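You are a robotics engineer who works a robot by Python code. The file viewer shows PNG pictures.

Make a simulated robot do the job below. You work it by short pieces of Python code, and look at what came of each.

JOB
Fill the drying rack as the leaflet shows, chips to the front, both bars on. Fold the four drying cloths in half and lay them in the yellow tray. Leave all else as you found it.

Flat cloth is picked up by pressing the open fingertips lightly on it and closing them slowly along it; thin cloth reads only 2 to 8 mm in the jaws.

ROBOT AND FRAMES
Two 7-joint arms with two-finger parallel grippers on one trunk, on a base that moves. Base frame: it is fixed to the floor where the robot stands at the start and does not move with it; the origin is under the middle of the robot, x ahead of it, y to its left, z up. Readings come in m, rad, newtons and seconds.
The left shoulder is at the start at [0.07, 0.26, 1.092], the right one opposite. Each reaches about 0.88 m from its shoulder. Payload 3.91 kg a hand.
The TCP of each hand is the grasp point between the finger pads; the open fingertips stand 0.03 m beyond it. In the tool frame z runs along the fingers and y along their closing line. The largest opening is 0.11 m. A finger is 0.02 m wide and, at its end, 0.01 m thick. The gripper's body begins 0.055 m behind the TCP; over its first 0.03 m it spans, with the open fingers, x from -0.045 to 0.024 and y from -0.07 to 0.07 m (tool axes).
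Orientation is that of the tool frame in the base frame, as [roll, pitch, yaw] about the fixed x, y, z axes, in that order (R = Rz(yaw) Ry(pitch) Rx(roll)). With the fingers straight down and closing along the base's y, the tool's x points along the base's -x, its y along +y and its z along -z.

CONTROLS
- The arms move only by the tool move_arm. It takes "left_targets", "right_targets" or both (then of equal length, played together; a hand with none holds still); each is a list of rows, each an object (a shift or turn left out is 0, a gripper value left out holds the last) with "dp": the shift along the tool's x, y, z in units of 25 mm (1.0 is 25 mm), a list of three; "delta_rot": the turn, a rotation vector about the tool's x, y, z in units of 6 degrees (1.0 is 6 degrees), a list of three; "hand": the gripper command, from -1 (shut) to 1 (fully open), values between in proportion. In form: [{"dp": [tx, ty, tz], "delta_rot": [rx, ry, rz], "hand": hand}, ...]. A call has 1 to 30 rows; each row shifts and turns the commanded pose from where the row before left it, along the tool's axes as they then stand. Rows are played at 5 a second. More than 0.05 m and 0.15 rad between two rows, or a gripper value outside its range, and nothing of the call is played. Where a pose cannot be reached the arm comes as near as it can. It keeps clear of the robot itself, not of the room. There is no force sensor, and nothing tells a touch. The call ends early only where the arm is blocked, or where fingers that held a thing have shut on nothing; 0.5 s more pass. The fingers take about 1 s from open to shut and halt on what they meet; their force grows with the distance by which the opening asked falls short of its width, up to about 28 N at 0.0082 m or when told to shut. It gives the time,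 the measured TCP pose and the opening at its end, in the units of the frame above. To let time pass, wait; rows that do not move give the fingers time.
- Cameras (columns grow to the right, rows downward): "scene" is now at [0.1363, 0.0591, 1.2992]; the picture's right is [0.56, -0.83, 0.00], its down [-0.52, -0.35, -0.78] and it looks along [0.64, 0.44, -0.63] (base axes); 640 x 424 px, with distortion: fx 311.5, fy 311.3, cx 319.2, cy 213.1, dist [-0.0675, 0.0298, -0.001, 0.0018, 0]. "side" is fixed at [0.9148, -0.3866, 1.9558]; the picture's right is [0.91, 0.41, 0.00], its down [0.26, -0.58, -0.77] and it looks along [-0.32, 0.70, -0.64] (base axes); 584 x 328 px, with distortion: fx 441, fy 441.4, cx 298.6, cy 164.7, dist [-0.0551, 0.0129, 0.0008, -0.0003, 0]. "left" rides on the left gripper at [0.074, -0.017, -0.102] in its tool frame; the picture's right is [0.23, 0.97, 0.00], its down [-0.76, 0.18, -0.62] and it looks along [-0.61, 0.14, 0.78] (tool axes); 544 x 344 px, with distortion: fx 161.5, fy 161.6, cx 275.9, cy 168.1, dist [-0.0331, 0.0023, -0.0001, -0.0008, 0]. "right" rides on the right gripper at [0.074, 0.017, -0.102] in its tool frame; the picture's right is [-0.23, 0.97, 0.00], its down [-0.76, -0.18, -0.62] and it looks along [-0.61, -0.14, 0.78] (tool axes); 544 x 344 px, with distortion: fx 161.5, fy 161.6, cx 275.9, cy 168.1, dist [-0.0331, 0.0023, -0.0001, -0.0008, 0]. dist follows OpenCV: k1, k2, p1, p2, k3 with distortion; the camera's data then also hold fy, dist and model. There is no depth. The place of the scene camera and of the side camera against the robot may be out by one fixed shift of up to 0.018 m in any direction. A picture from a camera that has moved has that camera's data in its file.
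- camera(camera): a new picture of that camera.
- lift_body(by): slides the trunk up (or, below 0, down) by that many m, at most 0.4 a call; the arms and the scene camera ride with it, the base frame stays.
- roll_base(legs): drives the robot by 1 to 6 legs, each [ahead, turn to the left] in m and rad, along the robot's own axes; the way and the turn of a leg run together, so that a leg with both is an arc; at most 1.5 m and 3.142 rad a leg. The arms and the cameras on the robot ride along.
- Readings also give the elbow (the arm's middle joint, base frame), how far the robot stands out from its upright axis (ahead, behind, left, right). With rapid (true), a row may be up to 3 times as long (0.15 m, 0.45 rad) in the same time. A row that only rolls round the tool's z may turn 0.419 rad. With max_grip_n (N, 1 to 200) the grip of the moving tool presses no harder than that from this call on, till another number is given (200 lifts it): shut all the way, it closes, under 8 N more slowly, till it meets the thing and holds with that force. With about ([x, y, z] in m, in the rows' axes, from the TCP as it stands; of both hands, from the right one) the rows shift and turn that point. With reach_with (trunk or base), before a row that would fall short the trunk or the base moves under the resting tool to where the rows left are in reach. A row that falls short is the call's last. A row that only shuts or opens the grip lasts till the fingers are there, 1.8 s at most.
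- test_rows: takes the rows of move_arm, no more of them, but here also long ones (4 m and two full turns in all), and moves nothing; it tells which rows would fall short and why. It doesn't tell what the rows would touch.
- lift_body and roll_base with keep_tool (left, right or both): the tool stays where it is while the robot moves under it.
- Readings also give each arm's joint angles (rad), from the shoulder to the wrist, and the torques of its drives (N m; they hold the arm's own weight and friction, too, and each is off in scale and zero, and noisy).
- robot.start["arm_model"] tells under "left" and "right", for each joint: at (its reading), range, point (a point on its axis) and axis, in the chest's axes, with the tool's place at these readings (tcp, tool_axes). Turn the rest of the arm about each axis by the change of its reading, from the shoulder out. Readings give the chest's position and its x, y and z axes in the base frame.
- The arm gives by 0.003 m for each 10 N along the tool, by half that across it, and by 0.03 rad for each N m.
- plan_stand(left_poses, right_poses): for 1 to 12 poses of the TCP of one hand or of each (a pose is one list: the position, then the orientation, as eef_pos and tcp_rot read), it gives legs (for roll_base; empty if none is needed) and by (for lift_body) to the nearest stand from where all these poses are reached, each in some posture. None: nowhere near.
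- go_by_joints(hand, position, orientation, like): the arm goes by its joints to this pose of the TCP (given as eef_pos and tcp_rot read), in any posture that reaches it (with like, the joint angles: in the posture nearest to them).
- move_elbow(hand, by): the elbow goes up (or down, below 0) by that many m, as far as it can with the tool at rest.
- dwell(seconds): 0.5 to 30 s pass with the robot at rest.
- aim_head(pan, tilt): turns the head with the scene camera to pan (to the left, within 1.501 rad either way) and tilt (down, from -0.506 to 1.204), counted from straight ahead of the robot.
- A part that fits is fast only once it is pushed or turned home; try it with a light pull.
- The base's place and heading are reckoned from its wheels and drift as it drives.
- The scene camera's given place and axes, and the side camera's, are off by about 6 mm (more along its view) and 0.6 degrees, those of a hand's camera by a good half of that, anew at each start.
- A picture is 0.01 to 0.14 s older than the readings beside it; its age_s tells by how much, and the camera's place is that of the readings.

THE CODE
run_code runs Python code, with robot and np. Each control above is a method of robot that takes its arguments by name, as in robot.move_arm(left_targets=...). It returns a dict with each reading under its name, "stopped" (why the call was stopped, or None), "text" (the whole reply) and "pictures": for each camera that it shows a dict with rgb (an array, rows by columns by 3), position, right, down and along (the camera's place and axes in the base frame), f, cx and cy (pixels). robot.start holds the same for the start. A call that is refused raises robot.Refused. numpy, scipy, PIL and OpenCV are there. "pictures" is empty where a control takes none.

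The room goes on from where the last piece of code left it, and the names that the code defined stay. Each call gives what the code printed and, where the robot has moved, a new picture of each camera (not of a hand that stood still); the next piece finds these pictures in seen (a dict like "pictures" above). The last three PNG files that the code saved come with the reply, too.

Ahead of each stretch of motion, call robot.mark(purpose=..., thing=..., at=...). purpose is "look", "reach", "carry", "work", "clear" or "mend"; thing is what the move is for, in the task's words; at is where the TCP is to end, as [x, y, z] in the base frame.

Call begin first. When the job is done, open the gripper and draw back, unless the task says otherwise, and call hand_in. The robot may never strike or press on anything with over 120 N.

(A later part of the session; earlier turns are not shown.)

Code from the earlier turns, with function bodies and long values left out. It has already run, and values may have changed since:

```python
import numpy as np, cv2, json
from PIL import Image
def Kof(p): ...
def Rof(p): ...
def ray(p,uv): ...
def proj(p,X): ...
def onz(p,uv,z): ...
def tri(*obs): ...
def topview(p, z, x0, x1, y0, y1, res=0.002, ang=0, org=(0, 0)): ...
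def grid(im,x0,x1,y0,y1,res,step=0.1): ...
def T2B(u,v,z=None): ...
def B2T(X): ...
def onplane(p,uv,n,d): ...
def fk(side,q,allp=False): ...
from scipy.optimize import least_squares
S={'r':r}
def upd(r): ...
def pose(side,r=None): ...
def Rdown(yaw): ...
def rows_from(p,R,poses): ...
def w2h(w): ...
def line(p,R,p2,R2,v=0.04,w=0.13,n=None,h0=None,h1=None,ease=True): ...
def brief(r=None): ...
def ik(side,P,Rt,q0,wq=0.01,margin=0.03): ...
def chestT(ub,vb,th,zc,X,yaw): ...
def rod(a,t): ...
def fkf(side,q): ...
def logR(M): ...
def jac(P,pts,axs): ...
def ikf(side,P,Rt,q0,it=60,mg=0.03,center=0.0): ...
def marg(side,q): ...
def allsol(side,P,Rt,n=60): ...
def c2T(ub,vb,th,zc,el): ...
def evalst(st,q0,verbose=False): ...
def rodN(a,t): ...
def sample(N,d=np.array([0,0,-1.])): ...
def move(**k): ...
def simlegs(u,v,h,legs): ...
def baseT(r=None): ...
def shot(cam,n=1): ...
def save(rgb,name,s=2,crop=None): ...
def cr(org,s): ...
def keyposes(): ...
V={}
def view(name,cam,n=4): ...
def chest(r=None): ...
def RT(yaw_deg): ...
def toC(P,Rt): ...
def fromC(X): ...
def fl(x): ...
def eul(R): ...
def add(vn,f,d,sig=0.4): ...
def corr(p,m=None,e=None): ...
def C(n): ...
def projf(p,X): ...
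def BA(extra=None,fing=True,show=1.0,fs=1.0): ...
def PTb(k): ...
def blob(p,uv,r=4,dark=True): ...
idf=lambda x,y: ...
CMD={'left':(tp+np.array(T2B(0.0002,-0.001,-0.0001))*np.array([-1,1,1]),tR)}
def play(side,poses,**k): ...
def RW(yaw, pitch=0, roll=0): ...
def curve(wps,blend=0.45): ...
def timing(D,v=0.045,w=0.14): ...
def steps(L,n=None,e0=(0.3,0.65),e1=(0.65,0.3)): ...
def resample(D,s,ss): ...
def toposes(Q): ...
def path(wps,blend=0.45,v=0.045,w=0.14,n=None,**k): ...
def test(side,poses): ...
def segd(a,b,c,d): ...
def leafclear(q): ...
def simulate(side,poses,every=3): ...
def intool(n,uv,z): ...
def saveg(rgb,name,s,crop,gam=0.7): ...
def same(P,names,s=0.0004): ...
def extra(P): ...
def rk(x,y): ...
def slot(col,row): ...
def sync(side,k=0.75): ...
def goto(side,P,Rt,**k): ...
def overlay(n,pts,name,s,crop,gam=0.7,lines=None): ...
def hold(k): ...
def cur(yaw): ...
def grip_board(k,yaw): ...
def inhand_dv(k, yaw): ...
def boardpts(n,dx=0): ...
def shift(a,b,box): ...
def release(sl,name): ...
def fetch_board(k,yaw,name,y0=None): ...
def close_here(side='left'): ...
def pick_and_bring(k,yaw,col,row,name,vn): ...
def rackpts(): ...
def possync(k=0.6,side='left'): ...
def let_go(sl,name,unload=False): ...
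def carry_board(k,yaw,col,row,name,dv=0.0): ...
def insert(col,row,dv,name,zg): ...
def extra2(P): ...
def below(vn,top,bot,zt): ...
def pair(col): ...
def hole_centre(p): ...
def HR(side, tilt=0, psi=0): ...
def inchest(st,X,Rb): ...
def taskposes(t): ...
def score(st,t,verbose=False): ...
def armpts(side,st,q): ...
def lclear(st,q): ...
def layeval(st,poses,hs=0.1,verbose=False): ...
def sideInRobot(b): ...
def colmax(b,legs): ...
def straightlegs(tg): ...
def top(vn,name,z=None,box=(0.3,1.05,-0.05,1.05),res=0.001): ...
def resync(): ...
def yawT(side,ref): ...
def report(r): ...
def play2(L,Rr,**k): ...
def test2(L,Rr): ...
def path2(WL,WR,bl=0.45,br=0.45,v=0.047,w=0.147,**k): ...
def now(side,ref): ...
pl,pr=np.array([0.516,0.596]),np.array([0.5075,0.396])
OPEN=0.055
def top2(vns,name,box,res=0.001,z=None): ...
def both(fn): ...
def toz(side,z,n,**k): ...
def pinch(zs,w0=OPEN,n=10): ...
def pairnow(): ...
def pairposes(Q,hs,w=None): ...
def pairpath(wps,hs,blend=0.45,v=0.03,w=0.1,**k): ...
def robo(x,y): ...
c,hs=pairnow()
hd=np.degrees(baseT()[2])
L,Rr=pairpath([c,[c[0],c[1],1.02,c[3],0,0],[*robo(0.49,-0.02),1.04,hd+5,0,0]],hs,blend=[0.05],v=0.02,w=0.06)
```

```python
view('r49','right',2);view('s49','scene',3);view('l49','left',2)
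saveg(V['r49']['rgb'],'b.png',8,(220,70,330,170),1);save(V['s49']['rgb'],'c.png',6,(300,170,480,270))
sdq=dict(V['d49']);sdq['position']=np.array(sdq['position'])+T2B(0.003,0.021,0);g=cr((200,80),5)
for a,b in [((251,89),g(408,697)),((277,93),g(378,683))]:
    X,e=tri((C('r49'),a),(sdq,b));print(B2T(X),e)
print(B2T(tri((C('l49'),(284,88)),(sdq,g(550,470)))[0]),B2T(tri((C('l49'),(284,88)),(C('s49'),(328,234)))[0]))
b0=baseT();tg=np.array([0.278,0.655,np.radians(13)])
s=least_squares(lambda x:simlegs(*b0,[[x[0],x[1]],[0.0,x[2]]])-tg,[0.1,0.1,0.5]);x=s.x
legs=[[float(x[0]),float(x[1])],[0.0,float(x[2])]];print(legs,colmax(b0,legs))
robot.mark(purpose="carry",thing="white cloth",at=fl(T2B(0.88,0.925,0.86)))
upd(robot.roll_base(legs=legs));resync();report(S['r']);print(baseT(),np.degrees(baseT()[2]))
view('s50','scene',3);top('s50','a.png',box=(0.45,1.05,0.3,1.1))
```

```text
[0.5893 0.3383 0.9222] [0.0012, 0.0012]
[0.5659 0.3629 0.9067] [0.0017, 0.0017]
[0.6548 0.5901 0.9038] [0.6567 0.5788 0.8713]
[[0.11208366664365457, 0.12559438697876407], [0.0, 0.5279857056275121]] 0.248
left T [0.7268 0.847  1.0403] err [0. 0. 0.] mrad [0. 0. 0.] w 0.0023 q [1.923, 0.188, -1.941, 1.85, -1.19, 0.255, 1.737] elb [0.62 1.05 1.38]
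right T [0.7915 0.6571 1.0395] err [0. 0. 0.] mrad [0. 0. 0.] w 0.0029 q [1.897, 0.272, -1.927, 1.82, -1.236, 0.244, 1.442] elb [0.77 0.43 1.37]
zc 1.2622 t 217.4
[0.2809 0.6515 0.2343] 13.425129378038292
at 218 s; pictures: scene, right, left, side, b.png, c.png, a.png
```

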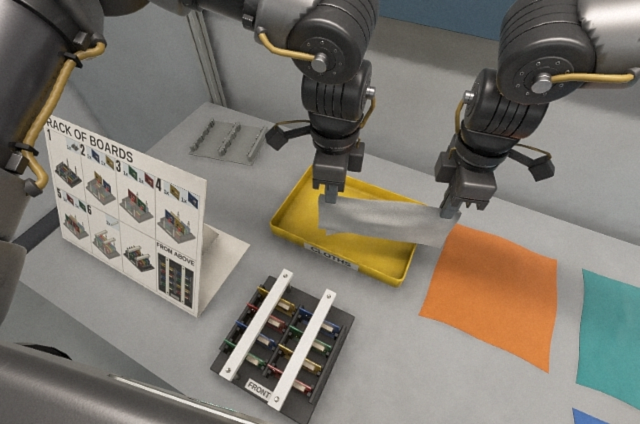

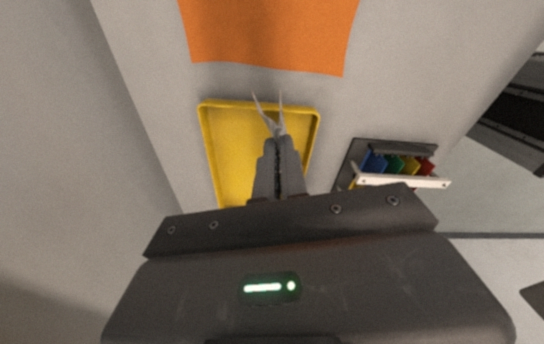

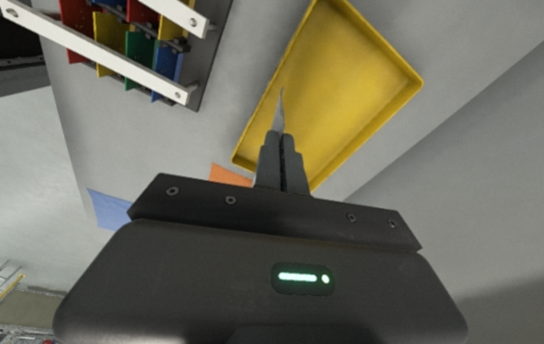

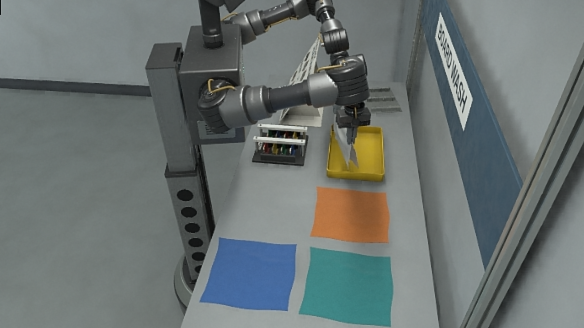

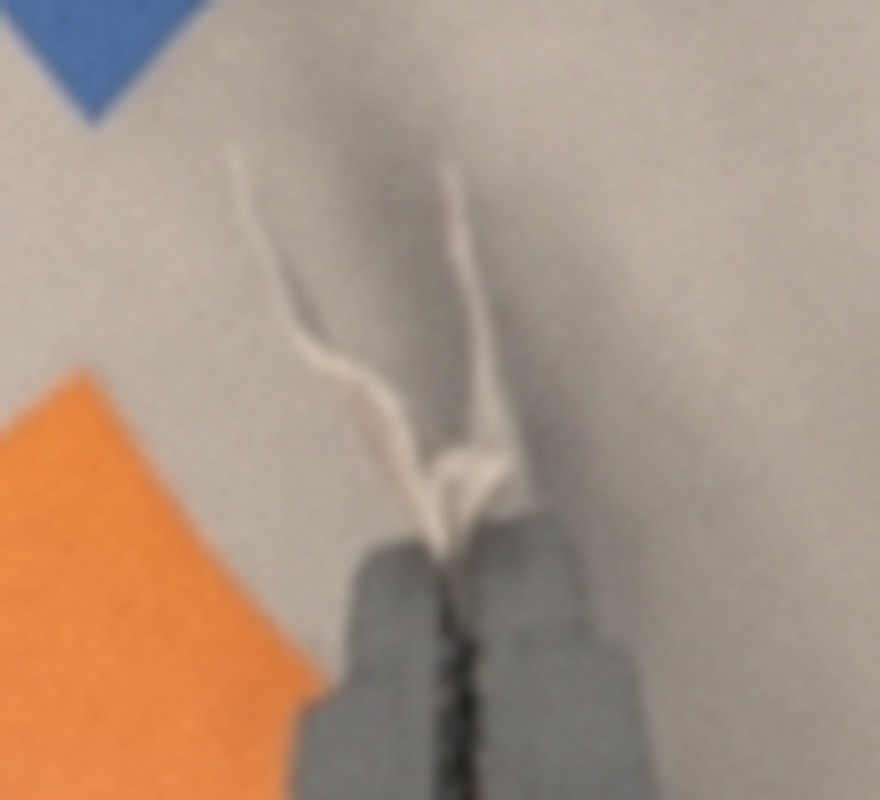

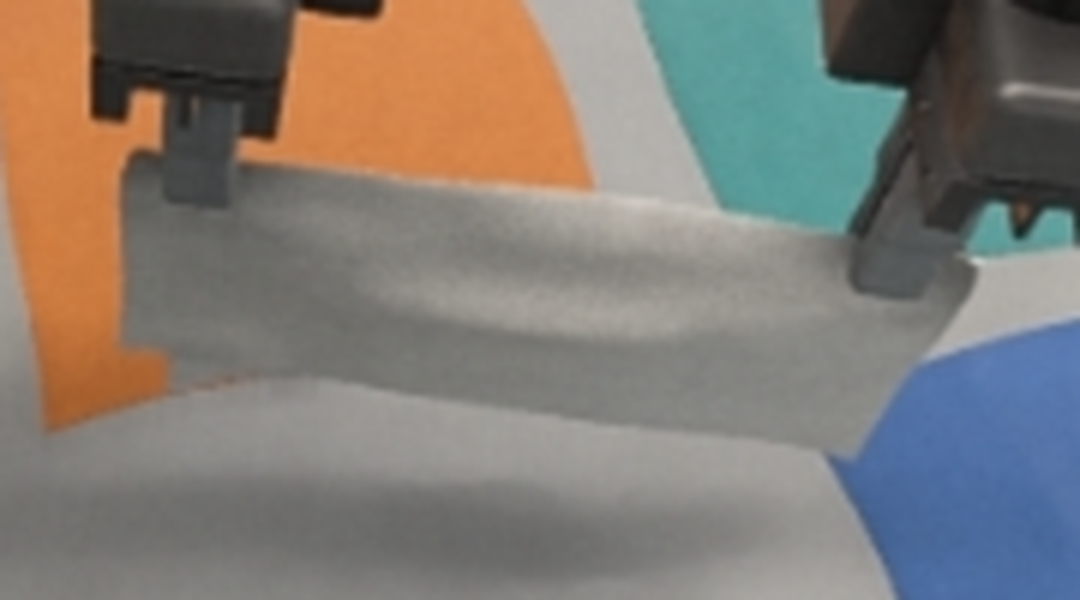

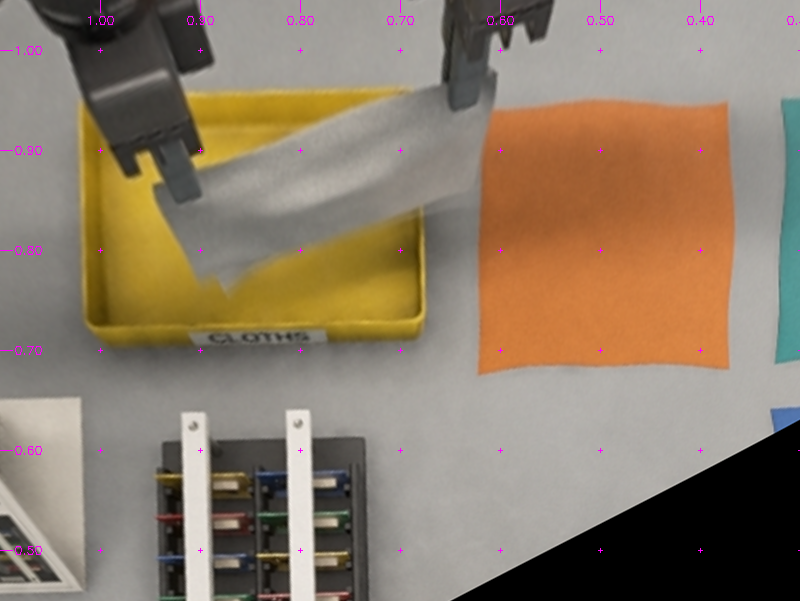

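```python
view('l50','left',2);view('r50','right',2)
X,e=tri((C('l50'),(424,82)),(C('s3'),(219.5,187)));print(B2T(X),e)
print('rim', B2T(tri((C('l50'),(231,160)),(C('r50'),(320,114)),(C('s50'),(403,281)))[0]))
top2(['l50','r50','s50'],'a.png',(0.66,0.98,0.62,1.06),0.001,z=0.858)
HANG=0.11
def laypath(ue,vc,zf,psi=0.0):
    # ue: where the fingertips end; zf: height of what the cloth is laid on
    c,hs=pairnow();z=lambda h:zf+h+0.03
    a=curve([c,[ue-0.128,vc,z(0.175),psi,0,0],[ue-0.122,vc,z(0.118),psi,0,0]],[0.03]);s=timing(a,0.03,0.1);A=resample(a,s,steps(s[-1],e1=(0.7,0.5)))
    b=curve([[ue-0.122,vc,z(0.118),psi,0,0],[ue-0.075,vc,z(0.09),psi,0,0],[ue-0.012,vc,z(0.028),psi,0,0],[ue,vc,z(0.008),psi,0,0]]);s=timing(b,0.014,0.1);B=resample(b,s,steps(s[-1],e0=(),e1=(0.6,)))
    return pairposes(np.vstack([A,B]),hs)
L,Rr=laypath(0.858,0.84,0.823);test2(L,Rr)
def simclear(L):
    q=np.array(S['r']['left_joint angles']);b=baseT();st=(b[0],b[1],b[2],S['r']['chest position'][2]);o=[]
    for p_ in L:
        q,e,er,pts=ikf('left',*toC(p_[0],p_[1]),q,mg=0.08);o.append(round(float(lclear(st,q)),3))
    return o
print(simclear(L))
```

```text
[0.8937 0.987  0.8849] [0.0, 0.0]
rim [0.7123 0.6767 0.8554]
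20 every row is in reach
[0.194, 0.179, 0.16, 0.143, 0.139, 0.14, 0.142, 0.151, 0.161, 0.172, 0.181, 0.191, 0.188, 0.184, 0.18, 0.176, 0.171, 0.165, 0.158, 0.153]
at 219 s; pictures: scene, side, a.png
```

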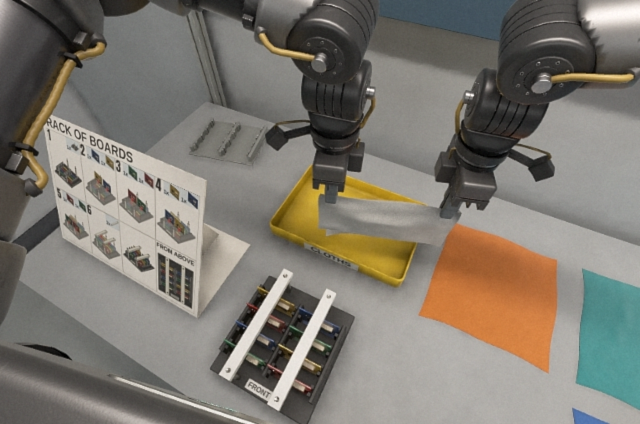

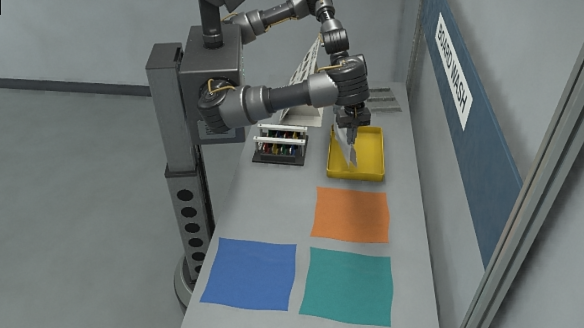

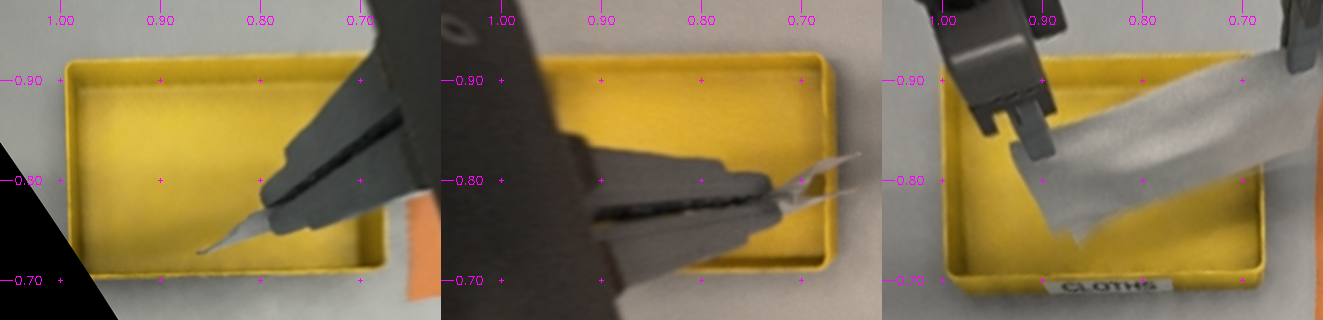

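```python
L,Rr=laypath(0.853,0.837,0.823,1.3)
robot.mark(purpose="carry",thing="white cloth",at=fl(L[-1][0]))
play2(L,Rr)
def handpics(tag,name='a.png',crop=(60,10,500,215)):
    a=view('l'+tag,'left',2);b=view('r'+tag,'right',2);w,h=crop[2]-crop[0],crop[3]-crop[1]
    Image.fromarray(np.vstack([np.array(Image.fromarray(v['rgb'].astype(np.uint8)).crop(crop).resize((int(w*2.6),int(h*2.6)),Image.LANCZOS)) for v in(a,b)])).save(name)
handpics('51');view('s51','scene',3);save(V['s51']['rgb'],'b.png',6,(255,150,445,300))
```

```text
left T [0.8515 0.9359 0.8619] err [ 0.8 -1.4  0.9] mrad [-2. -2. -0.] w 0.0023 q [1.552, 0.084, -2.194, 1.028, -1.007, 0.29, 0.824] elb [0.65 1.02 1.24]
right T [0.8548 0.7364 0.8614] err [-0.5 -0.3  0.4] mrad [-2. -4.  3.] w 0.0029 q [1.55, -0.044, -2.149, 1.127, -1.033, 0.213, 1.449] elb [0.76 0.55 1.24]
zc 1.2614 t 223.9
at 224 s; pictures: scene, right, left, side, a.png, b.png
```

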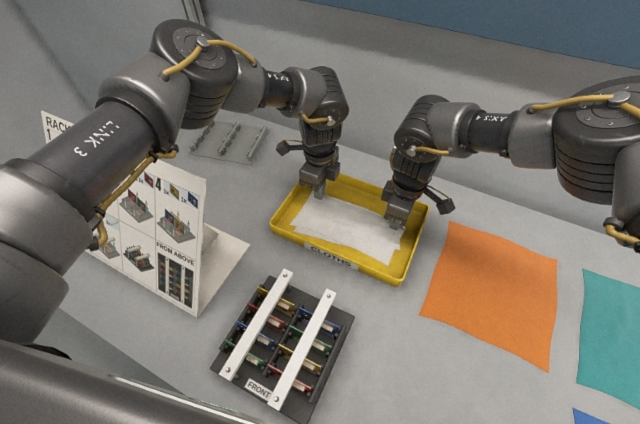

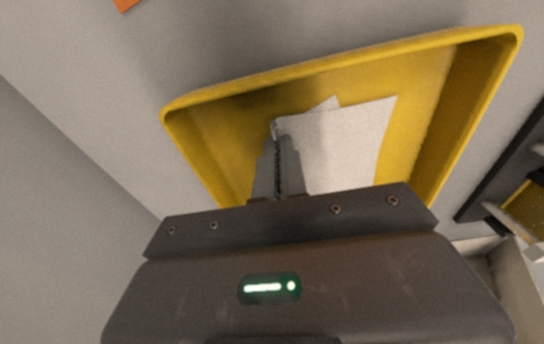

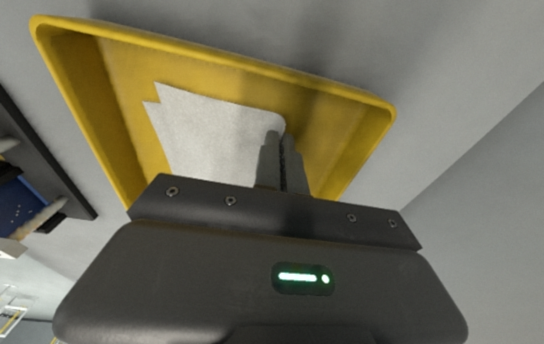

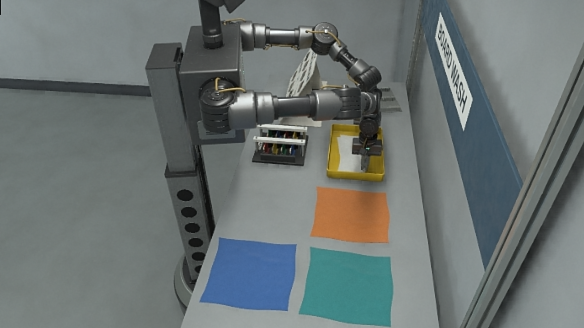

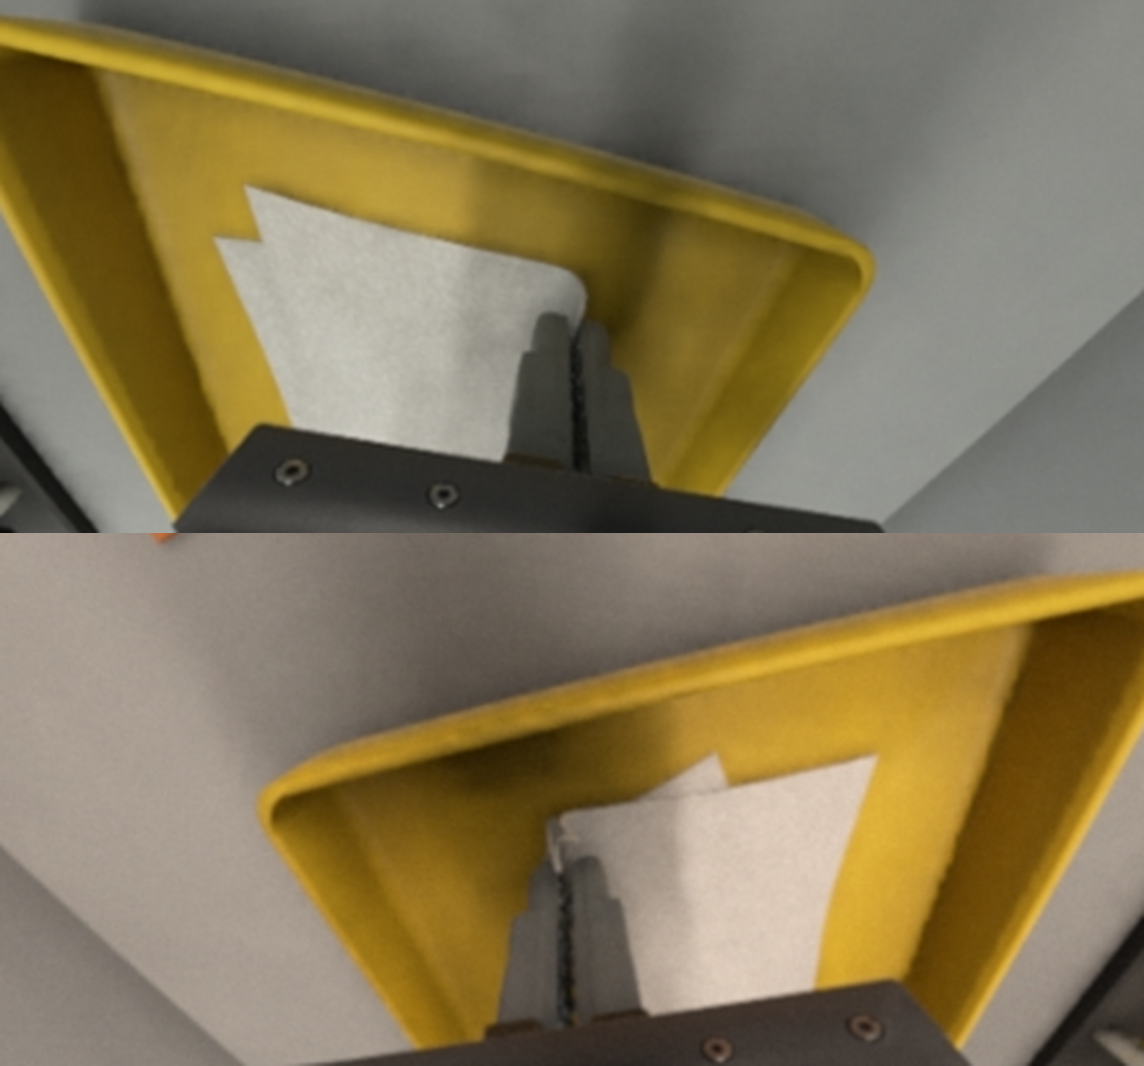

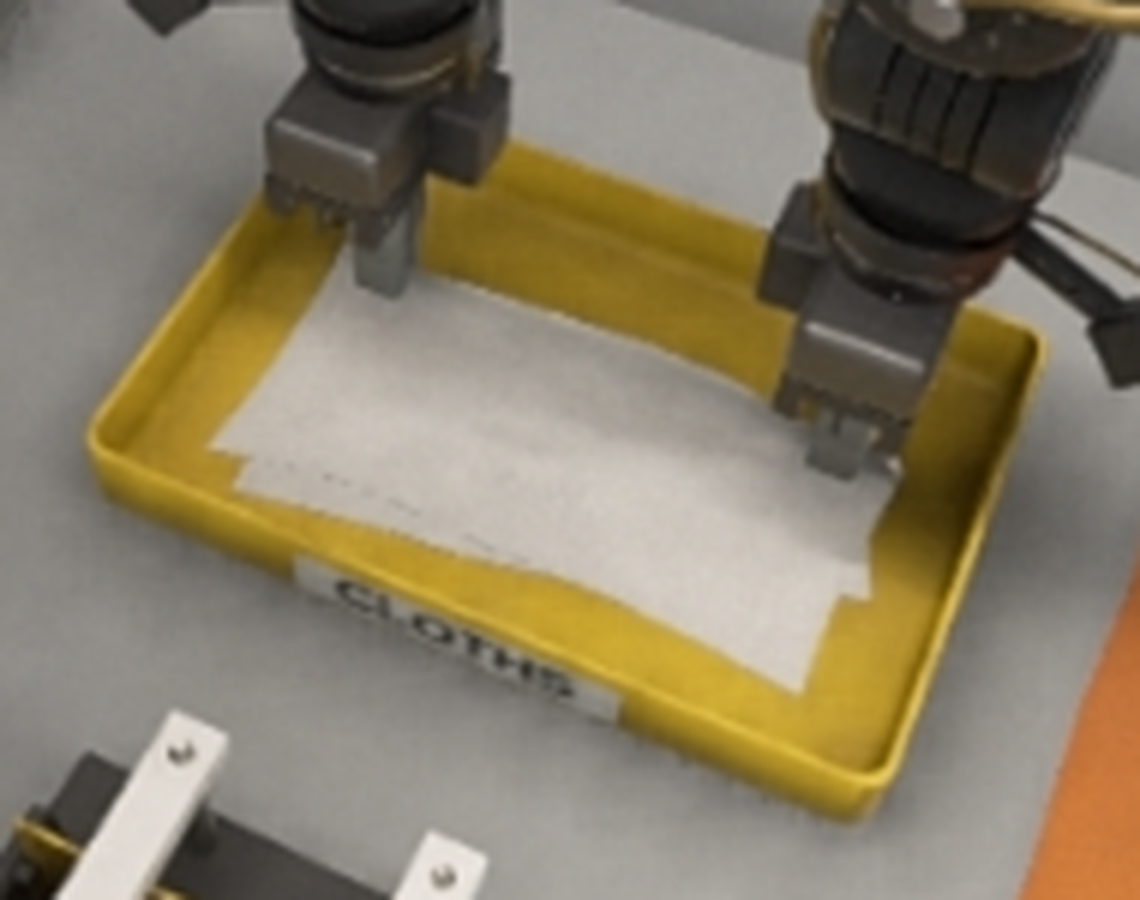

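```python
def hp(X,Y,right=False): return (60+(X+0.5)/2.6-0.5,10+(Y-(533 if right else 0)+0.5)/2.6-0.5)
print('left top',B2T(onz(C('l51'),hp(244,184),0.825)),'left low',B2T(onz(C('l51'),hp(214,237),0.823)))
print('right top',B2T(onz(C('r51'),hp(878,755,1),0.825)),'right low',B2T(onz(C('r51'),hp(717,752,1),0.823)))
g=cr((255,150),6)
print('scene',[B2T(onz(C('s51'),g(*x),0.824)) for x in [(208,449),(232,490),(802,695),(870,600)]])
print('before pinch L',B2T(onz(C('l47'),(135.5,70),0.8196)),B2T(onz(C('l47'),(397.5,134),0.8196)),'R',B2T(onz(C('r47'),(417.5,82),0.8196)),B2T(onz(C('r47'),(157.5,140),0.8196)))
h=lambda X,Y,r=0:(100+(X+0.5)/3-0.5,50+(Y-480*r+0.5)/3-0.5)
print('after pinch L',B2T(onz(C('l48'),h(142,92),0.8196)),B2T(onz(C('l48'),h(885,287),0.8196)),'R',B2T(onz(C('r48'),h(921,610,1),0.8196)),B2T(onz(C('r48'),h(186,752,1),0.8196)))
top2(['l51','r51','s51'],'a.png',(0.68,0.95,0.66,1.02),0.0008,z=0.824)
saveg(V['r51']['rgb'],'b.png',8,(240,80,380,170),1);saveg(V['r48']['rgb'],'c.png',10,(230,95,330,170),1)
```

```text
left top [0.7442 0.9608 0.825 ] left low [0.7301 0.9407 0.823 ]
right top [0.75   0.7144 0.825 ] right low [0.7996 0.7046 0.823 ]
scene [array([0.7409, 0.9657, 0.824 ]), array([0.7286, 0.9472, 0.824 ]), array([0.7496, 0.7161, 0.824 ]), array([0.7996, 0.7072, 0.824 ])]
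before pinch L [0.3847 0.6272 0.8196] [0.646  0.6164 0.8196] R [0.373  0.3821 0.8196] [0.636  0.369  0.8196]
after pinch L [0.407  0.6273 0.8196] [0.6276 0.6134 0.8196] R [0.3976 0.3803 0.8196] [0.6113 0.3654 0.8196]
at 224 s; pictures: a.png, b.png, c.png
```

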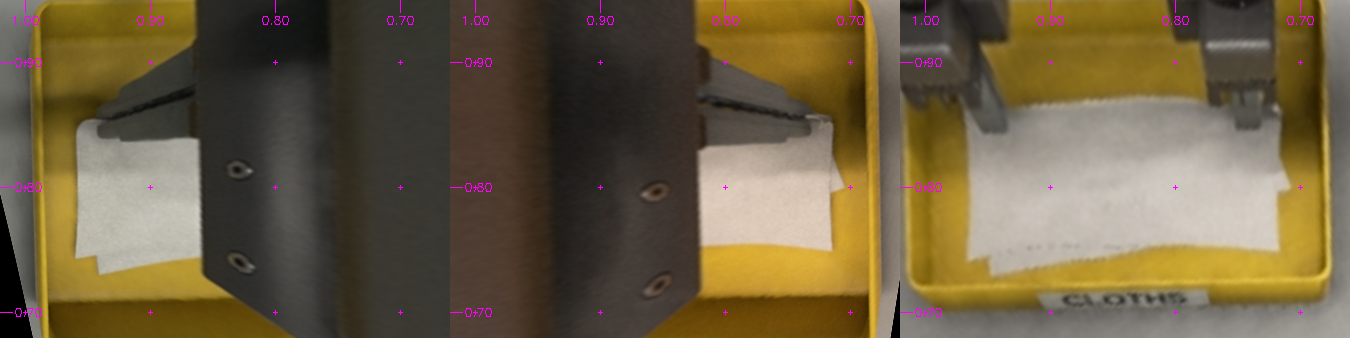

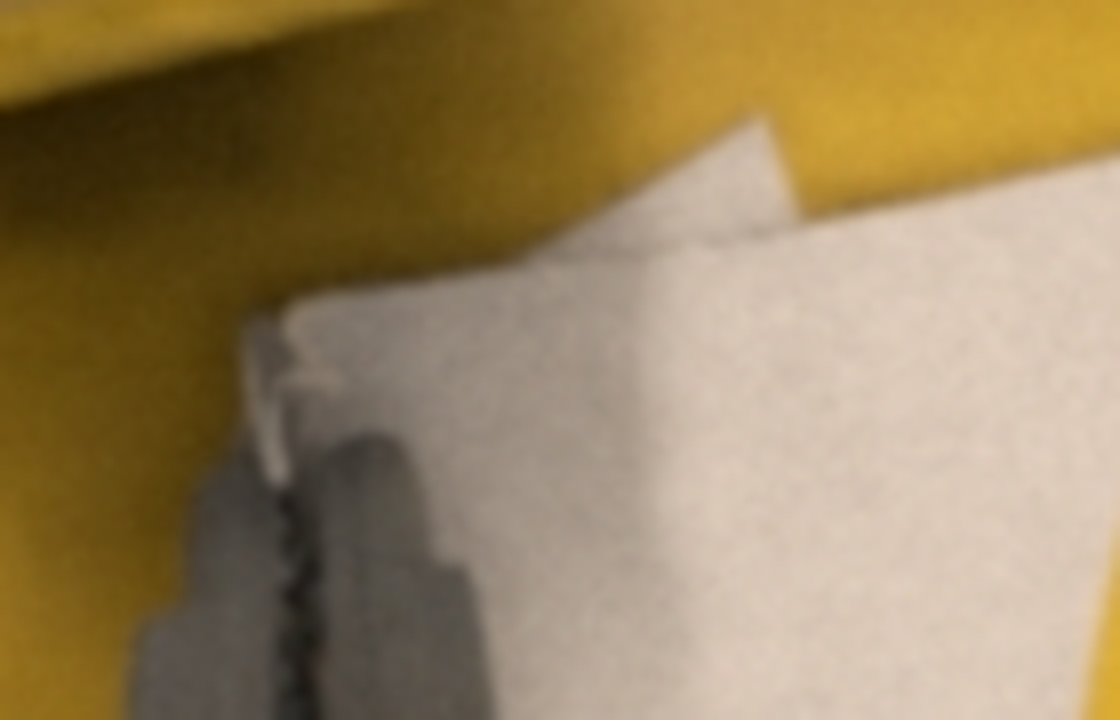

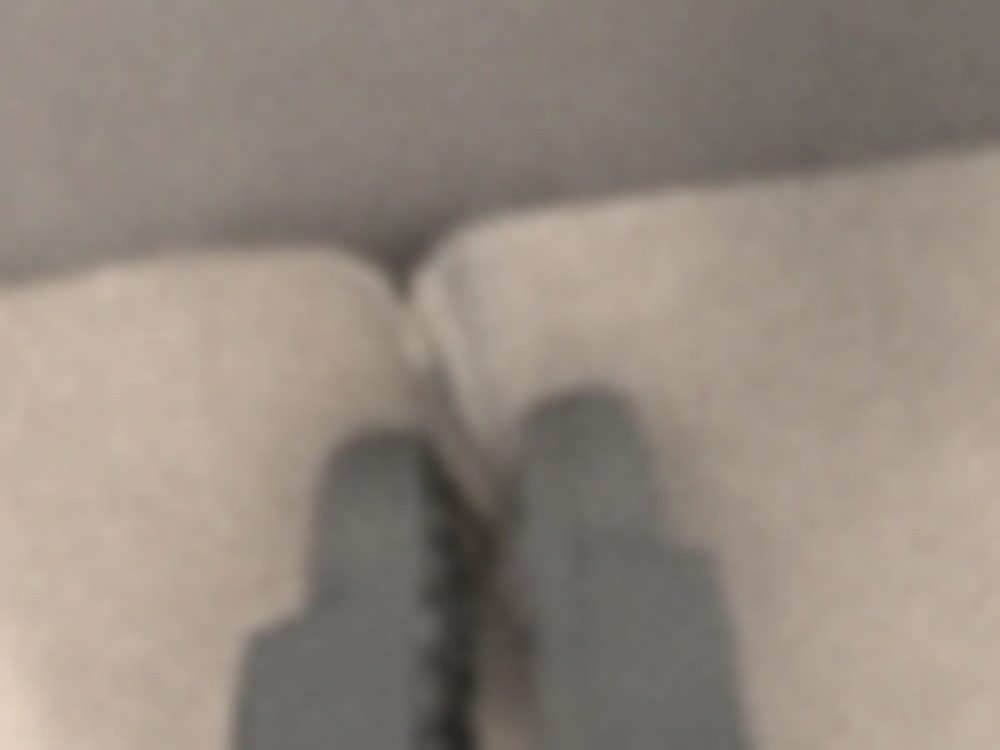

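```python
c,hs=pairnow()
L,Rr=pairpath([c,[c[0]+0.016,c[1],c[2]+0.012,c[3],0,0],[c[0]+0.033,c[1],c[2]+0.002,c[3],0,0]],hs,v=0.01)
robot.mark(purpose="mend",thing="white cloth",at=fl(L[-1][0]))
if test2(L,Rr):
    play2(L,Rr);handpics('52');view('s52','scene',3);top2(['l52','r52','s52'],'b.png',(0.68,0.95,0.66,1.02),0.0008,z=0.824)
```

```text
6 every row is in reach
left T [0.8838 0.9368 0.8629] err [ 0.1 -0.5 -0.1] mrad [-2.  1.  2.] w 0.0023 q [1.497, -0.031, -2.218, 0.716, -1.056, 0.419, 0.67] elb [0.66 0.97 1.22]
right T [0.8881 0.7365 0.8633] err [-0.2 -0.2  0.3] mrad [-2. -4.  3.] w 0.0029 q [1.536, -0.089, -2.196, 0.937, -1.028, 0.318, 1.339] elb [0.76 0.56 1.23]
zc 1.262 t 225.8
at 226 s; pictures: scene, right, left, side, a.png, b.png
```

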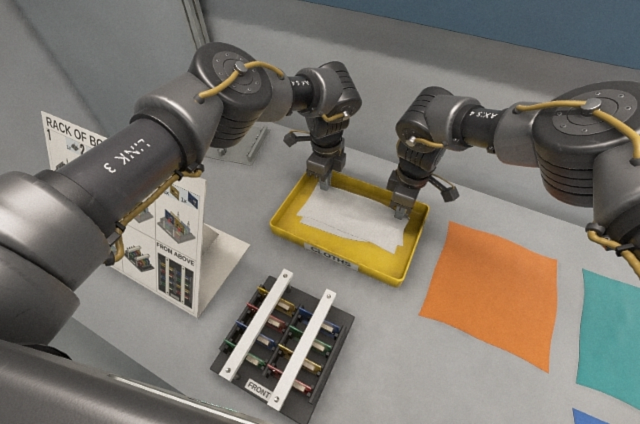

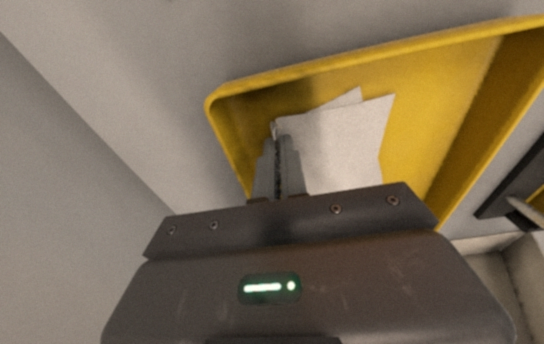

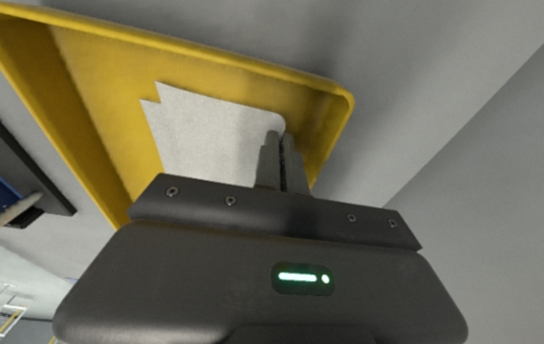

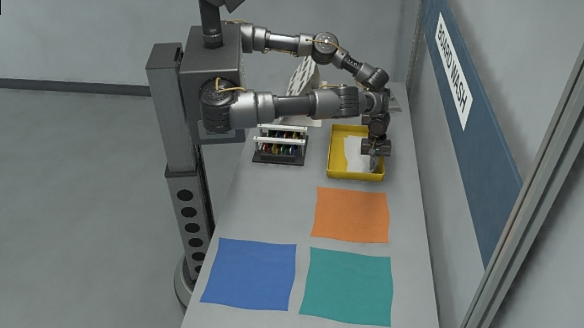

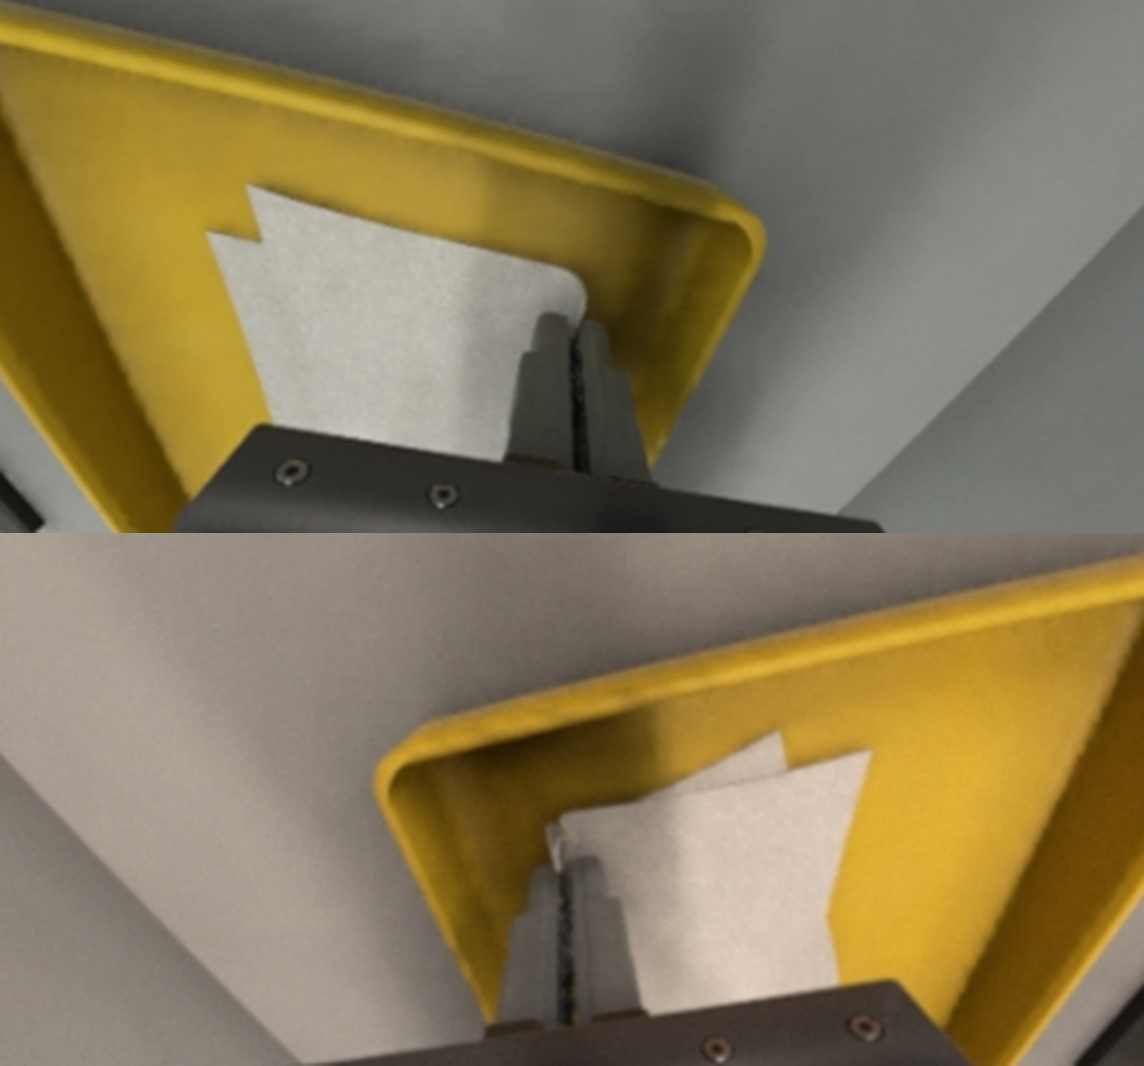

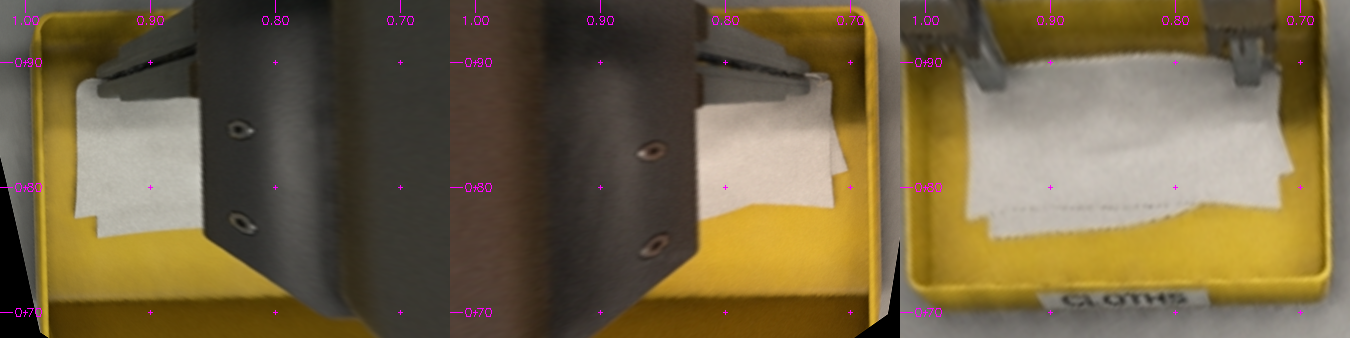

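```python
import inspect
print(brief(S['r']) if callable(brief) else '')
```

```text
t 225.8 base [0.0732, 0.7057, 0.538] chest [0.0703, 0.7061, 1.262] head [0.25, 0.948]
left [0.5632, 1.1582, 0.8629] T [0.8838 0.9368 0.8629] [-3.141, 0.002, 1.899] w 0.0023 q [1.497, -0.031, -2.218, 0.716, -1.056, 0.419, 0.67] elb [0.6583 0.9737 1.216 ]
right [0.6272, 0.9684, 0.8633] T [0.8881 0.7365 0.8633] [-3.138, -0.002, -1.241] w 0.0029 q [1.536, -0.089, -2.196, 0.937, -1.028, 0.318, 1.339] elb [0.7562 0.5605 1.231 ]
None
at 226 s; pictures: none, as the robot has not moved
```

```python
view('s100','scene');view('sd100','side')
top('s100','a.png',box=(0.62,1.02,0.6,1.08),res=0.0006)
handpics('100','b.png')
Image.fromarray(V['s100']['rgb'].astype(np.uint8)).resize((1280,848),Image.LANCZOS).save('c.png')
```

```text
at 226 s; pictures: a.png, b.png, c.png
```

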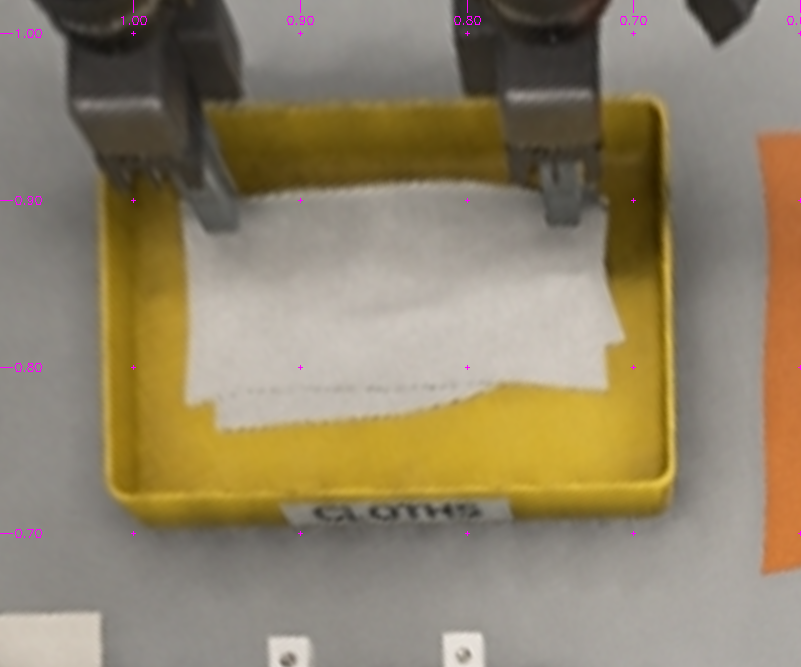

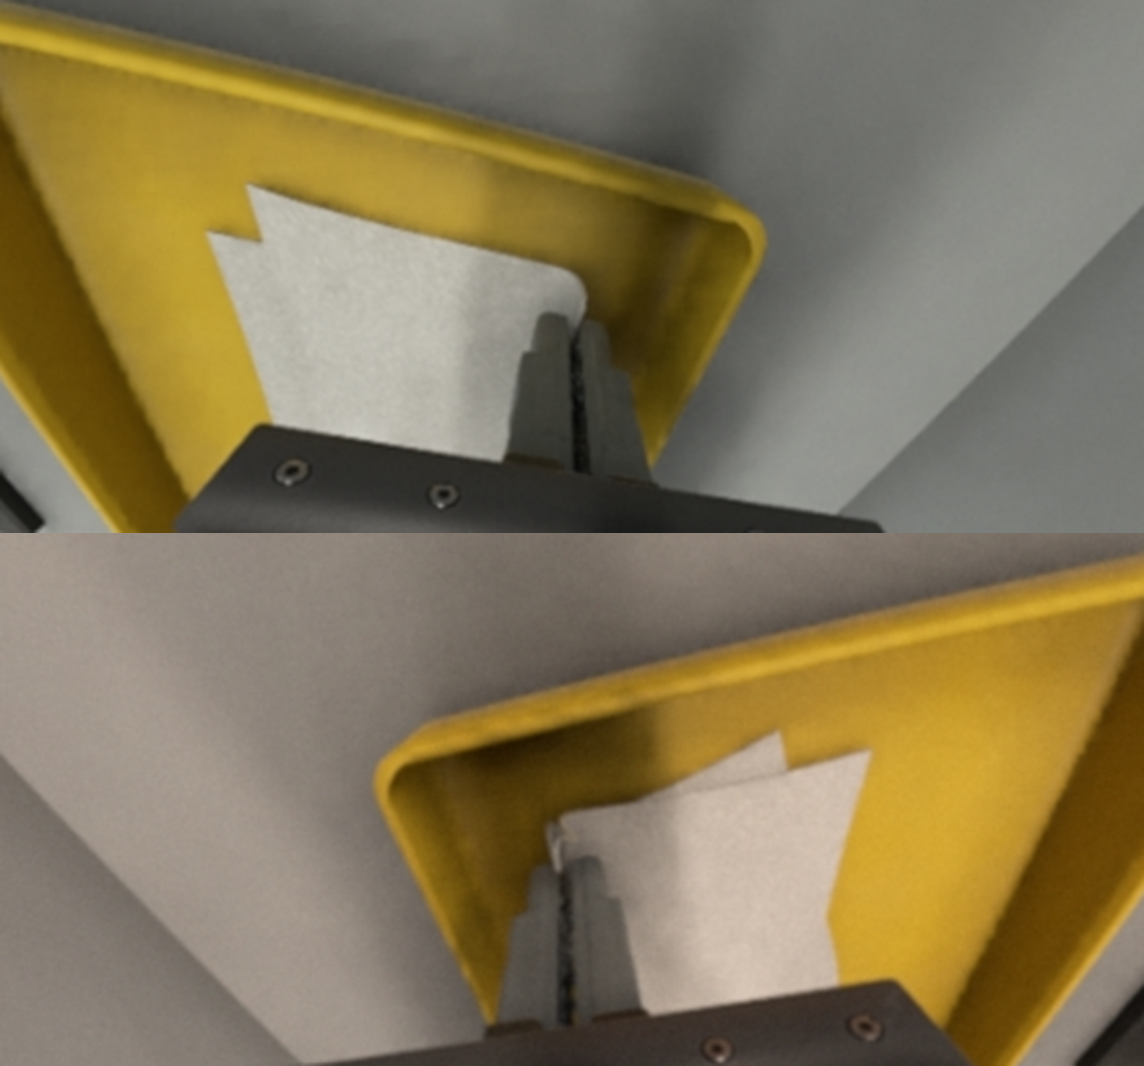

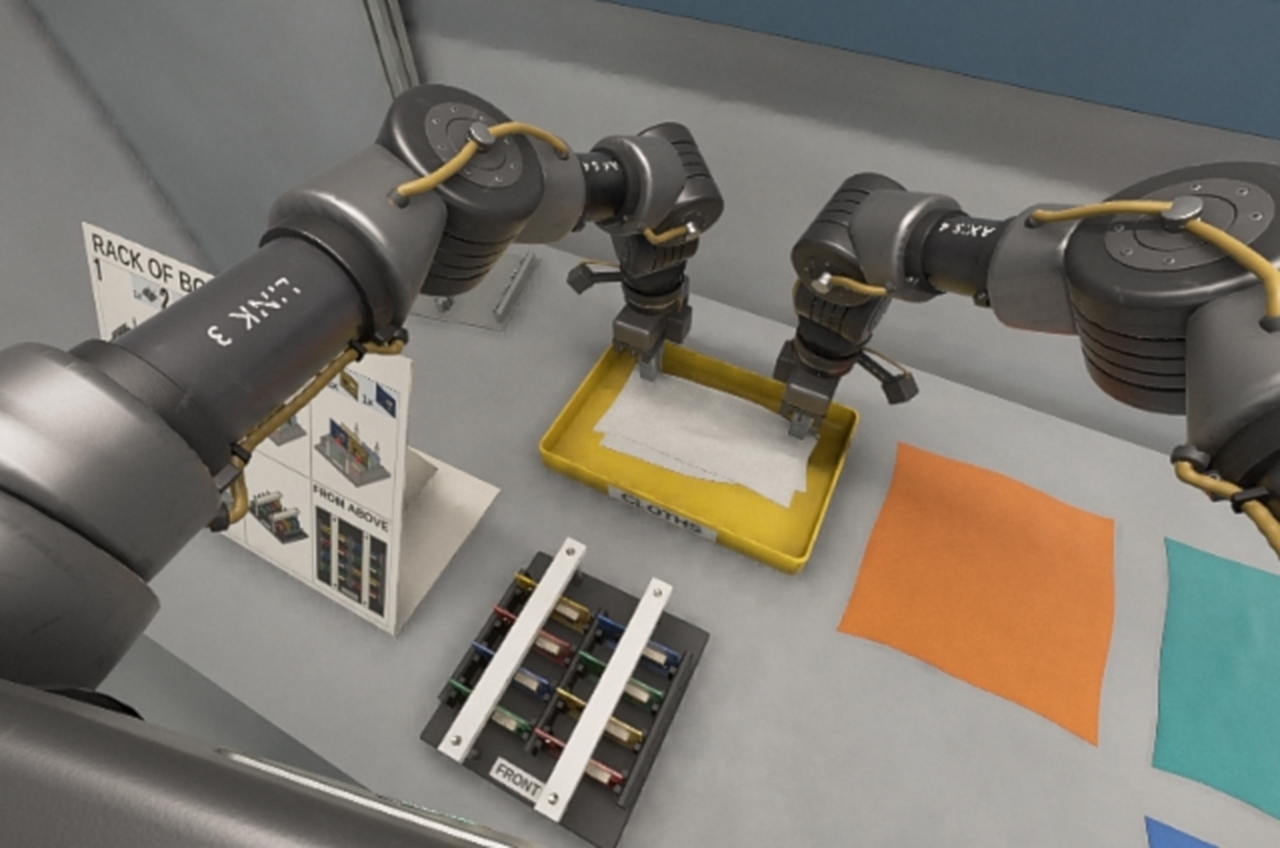

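```python
ks=list(V.keys());print(ks[-30:])
for k in ks[-30:]:
    v=V[k];print(k,v['cam'],np.round(B2T(np.array(v['position'])),3), np.round(B2T(v['tcp']),3) if 'tcp' in v else '')
```

```text
['l41', 'l42', 'l43', 's43', 'l44', 's44', 'l45', 's46', 'l47', 'r47', 'l48', 'r48', 's48', 'd49', 'r49', 's49', 'l49', 's50', 'l50', 'r50', 'l51', 'r51', 's51', 'l52', 'r52', 's52', 's100', 'sd100', 'l100', 'r100']
l41 left [0.798 1.258 1.006] [0.777 1.331 0.904]
l42 left [0.798 1.258 0.952] [0.777 1.331 0.85 ]
l43 left [0.587 0.888 1.047] [0.513 0.87  0.946]
s43 scene [0.295 1.022 1.502] 
l44 left [0.586 0.89  1.025] [0.512 0.871 0.923]
s44 scene [0.294 1.024 1.503] 
l45 left [0.584 0.894 1.122] [0.522 0.851 1.02 ]
s46 scene [0.302 0.658 1.443] 
l47 left [0.501 0.671 0.977] [0.516 0.596 0.875]
r47 right [0.488 0.323 0.976] [0.507 0.396 0.874]
l48 left [0.5   0.672 0.953] [0.515 0.596 0.852]
r48 right [0.488 0.323 0.952] [0.507 0.397 0.851]
s48 scene [0.302 0.658 1.444] 
d49 side [ 0.757 -0.643  1.956] 
r49 right [0.538 0.315 1.141] [0.578 0.38  1.04 ]
s49 scene [0.303 0.657 1.444] 
l49 left [0.652 0.644 1.142] [0.645 0.569 1.04 ]
s50 scene [0.403 0.705 1.444] 
l50 left [0.687 0.911 1.142] [0.727 0.847 1.04 ]
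r50 right [0.801 0.58  1.141] [0.792 0.657 1.04 ]
l51 left [0.832 1.01  0.964] [0.852 0.936 0.862]
r51 right [0.84  0.662 0.963] [0.855 0.736 0.861]
s51 scene [0.403 0.705 1.443] 
l52 left [0.864 1.011 0.965] [0.884 0.937 0.863]
r52 right [0.873 0.662 0.965] [0.888 0.737 0.863]
s52 scene [0.404 0.705 1.443] 
s100 scene [0.404 0.705 1.443] 
sd100 side [ 0.757 -0.643  1.956] 
l100 left [0.864 1.011 0.965] [0.884 0.937 0.863]
r100 right [0.873 0.662 0.965] [0.888 0.737 0.863]
at 226 s; pictures: none, as the robot has not moved
```

```python
def im(k,crop=None,s=2):
    I=Image.fromarray(V[k]['rgb'].astype(np.uint8))
    if crop:I=I.crop(crop)
    return np.array(I.resize((int(I.width*s),int(I.height*s)),Image.LANCZOS))
Image.fromarray(np.vstack([np.hstack([im('l49',(100,0,450,230),2),im('r49',(100,0,450,230),2)]),np.hstack([im('l50',(100,0,450,230),2),im('r50',(100,0,450,230),2)])])).save('a.png')
Image.fromarray(np.hstack([im('s49',(240,60,560,330),2.2),im('s50',(220,60,540,330),2.2)])).save('b.png')
top2(['s51','s52'],'c.png',box=(0.68,0.96,0.65,1.02),res=0.0006)
```

```text
at 226 s; pictures: a.png, b.png, c.png
```

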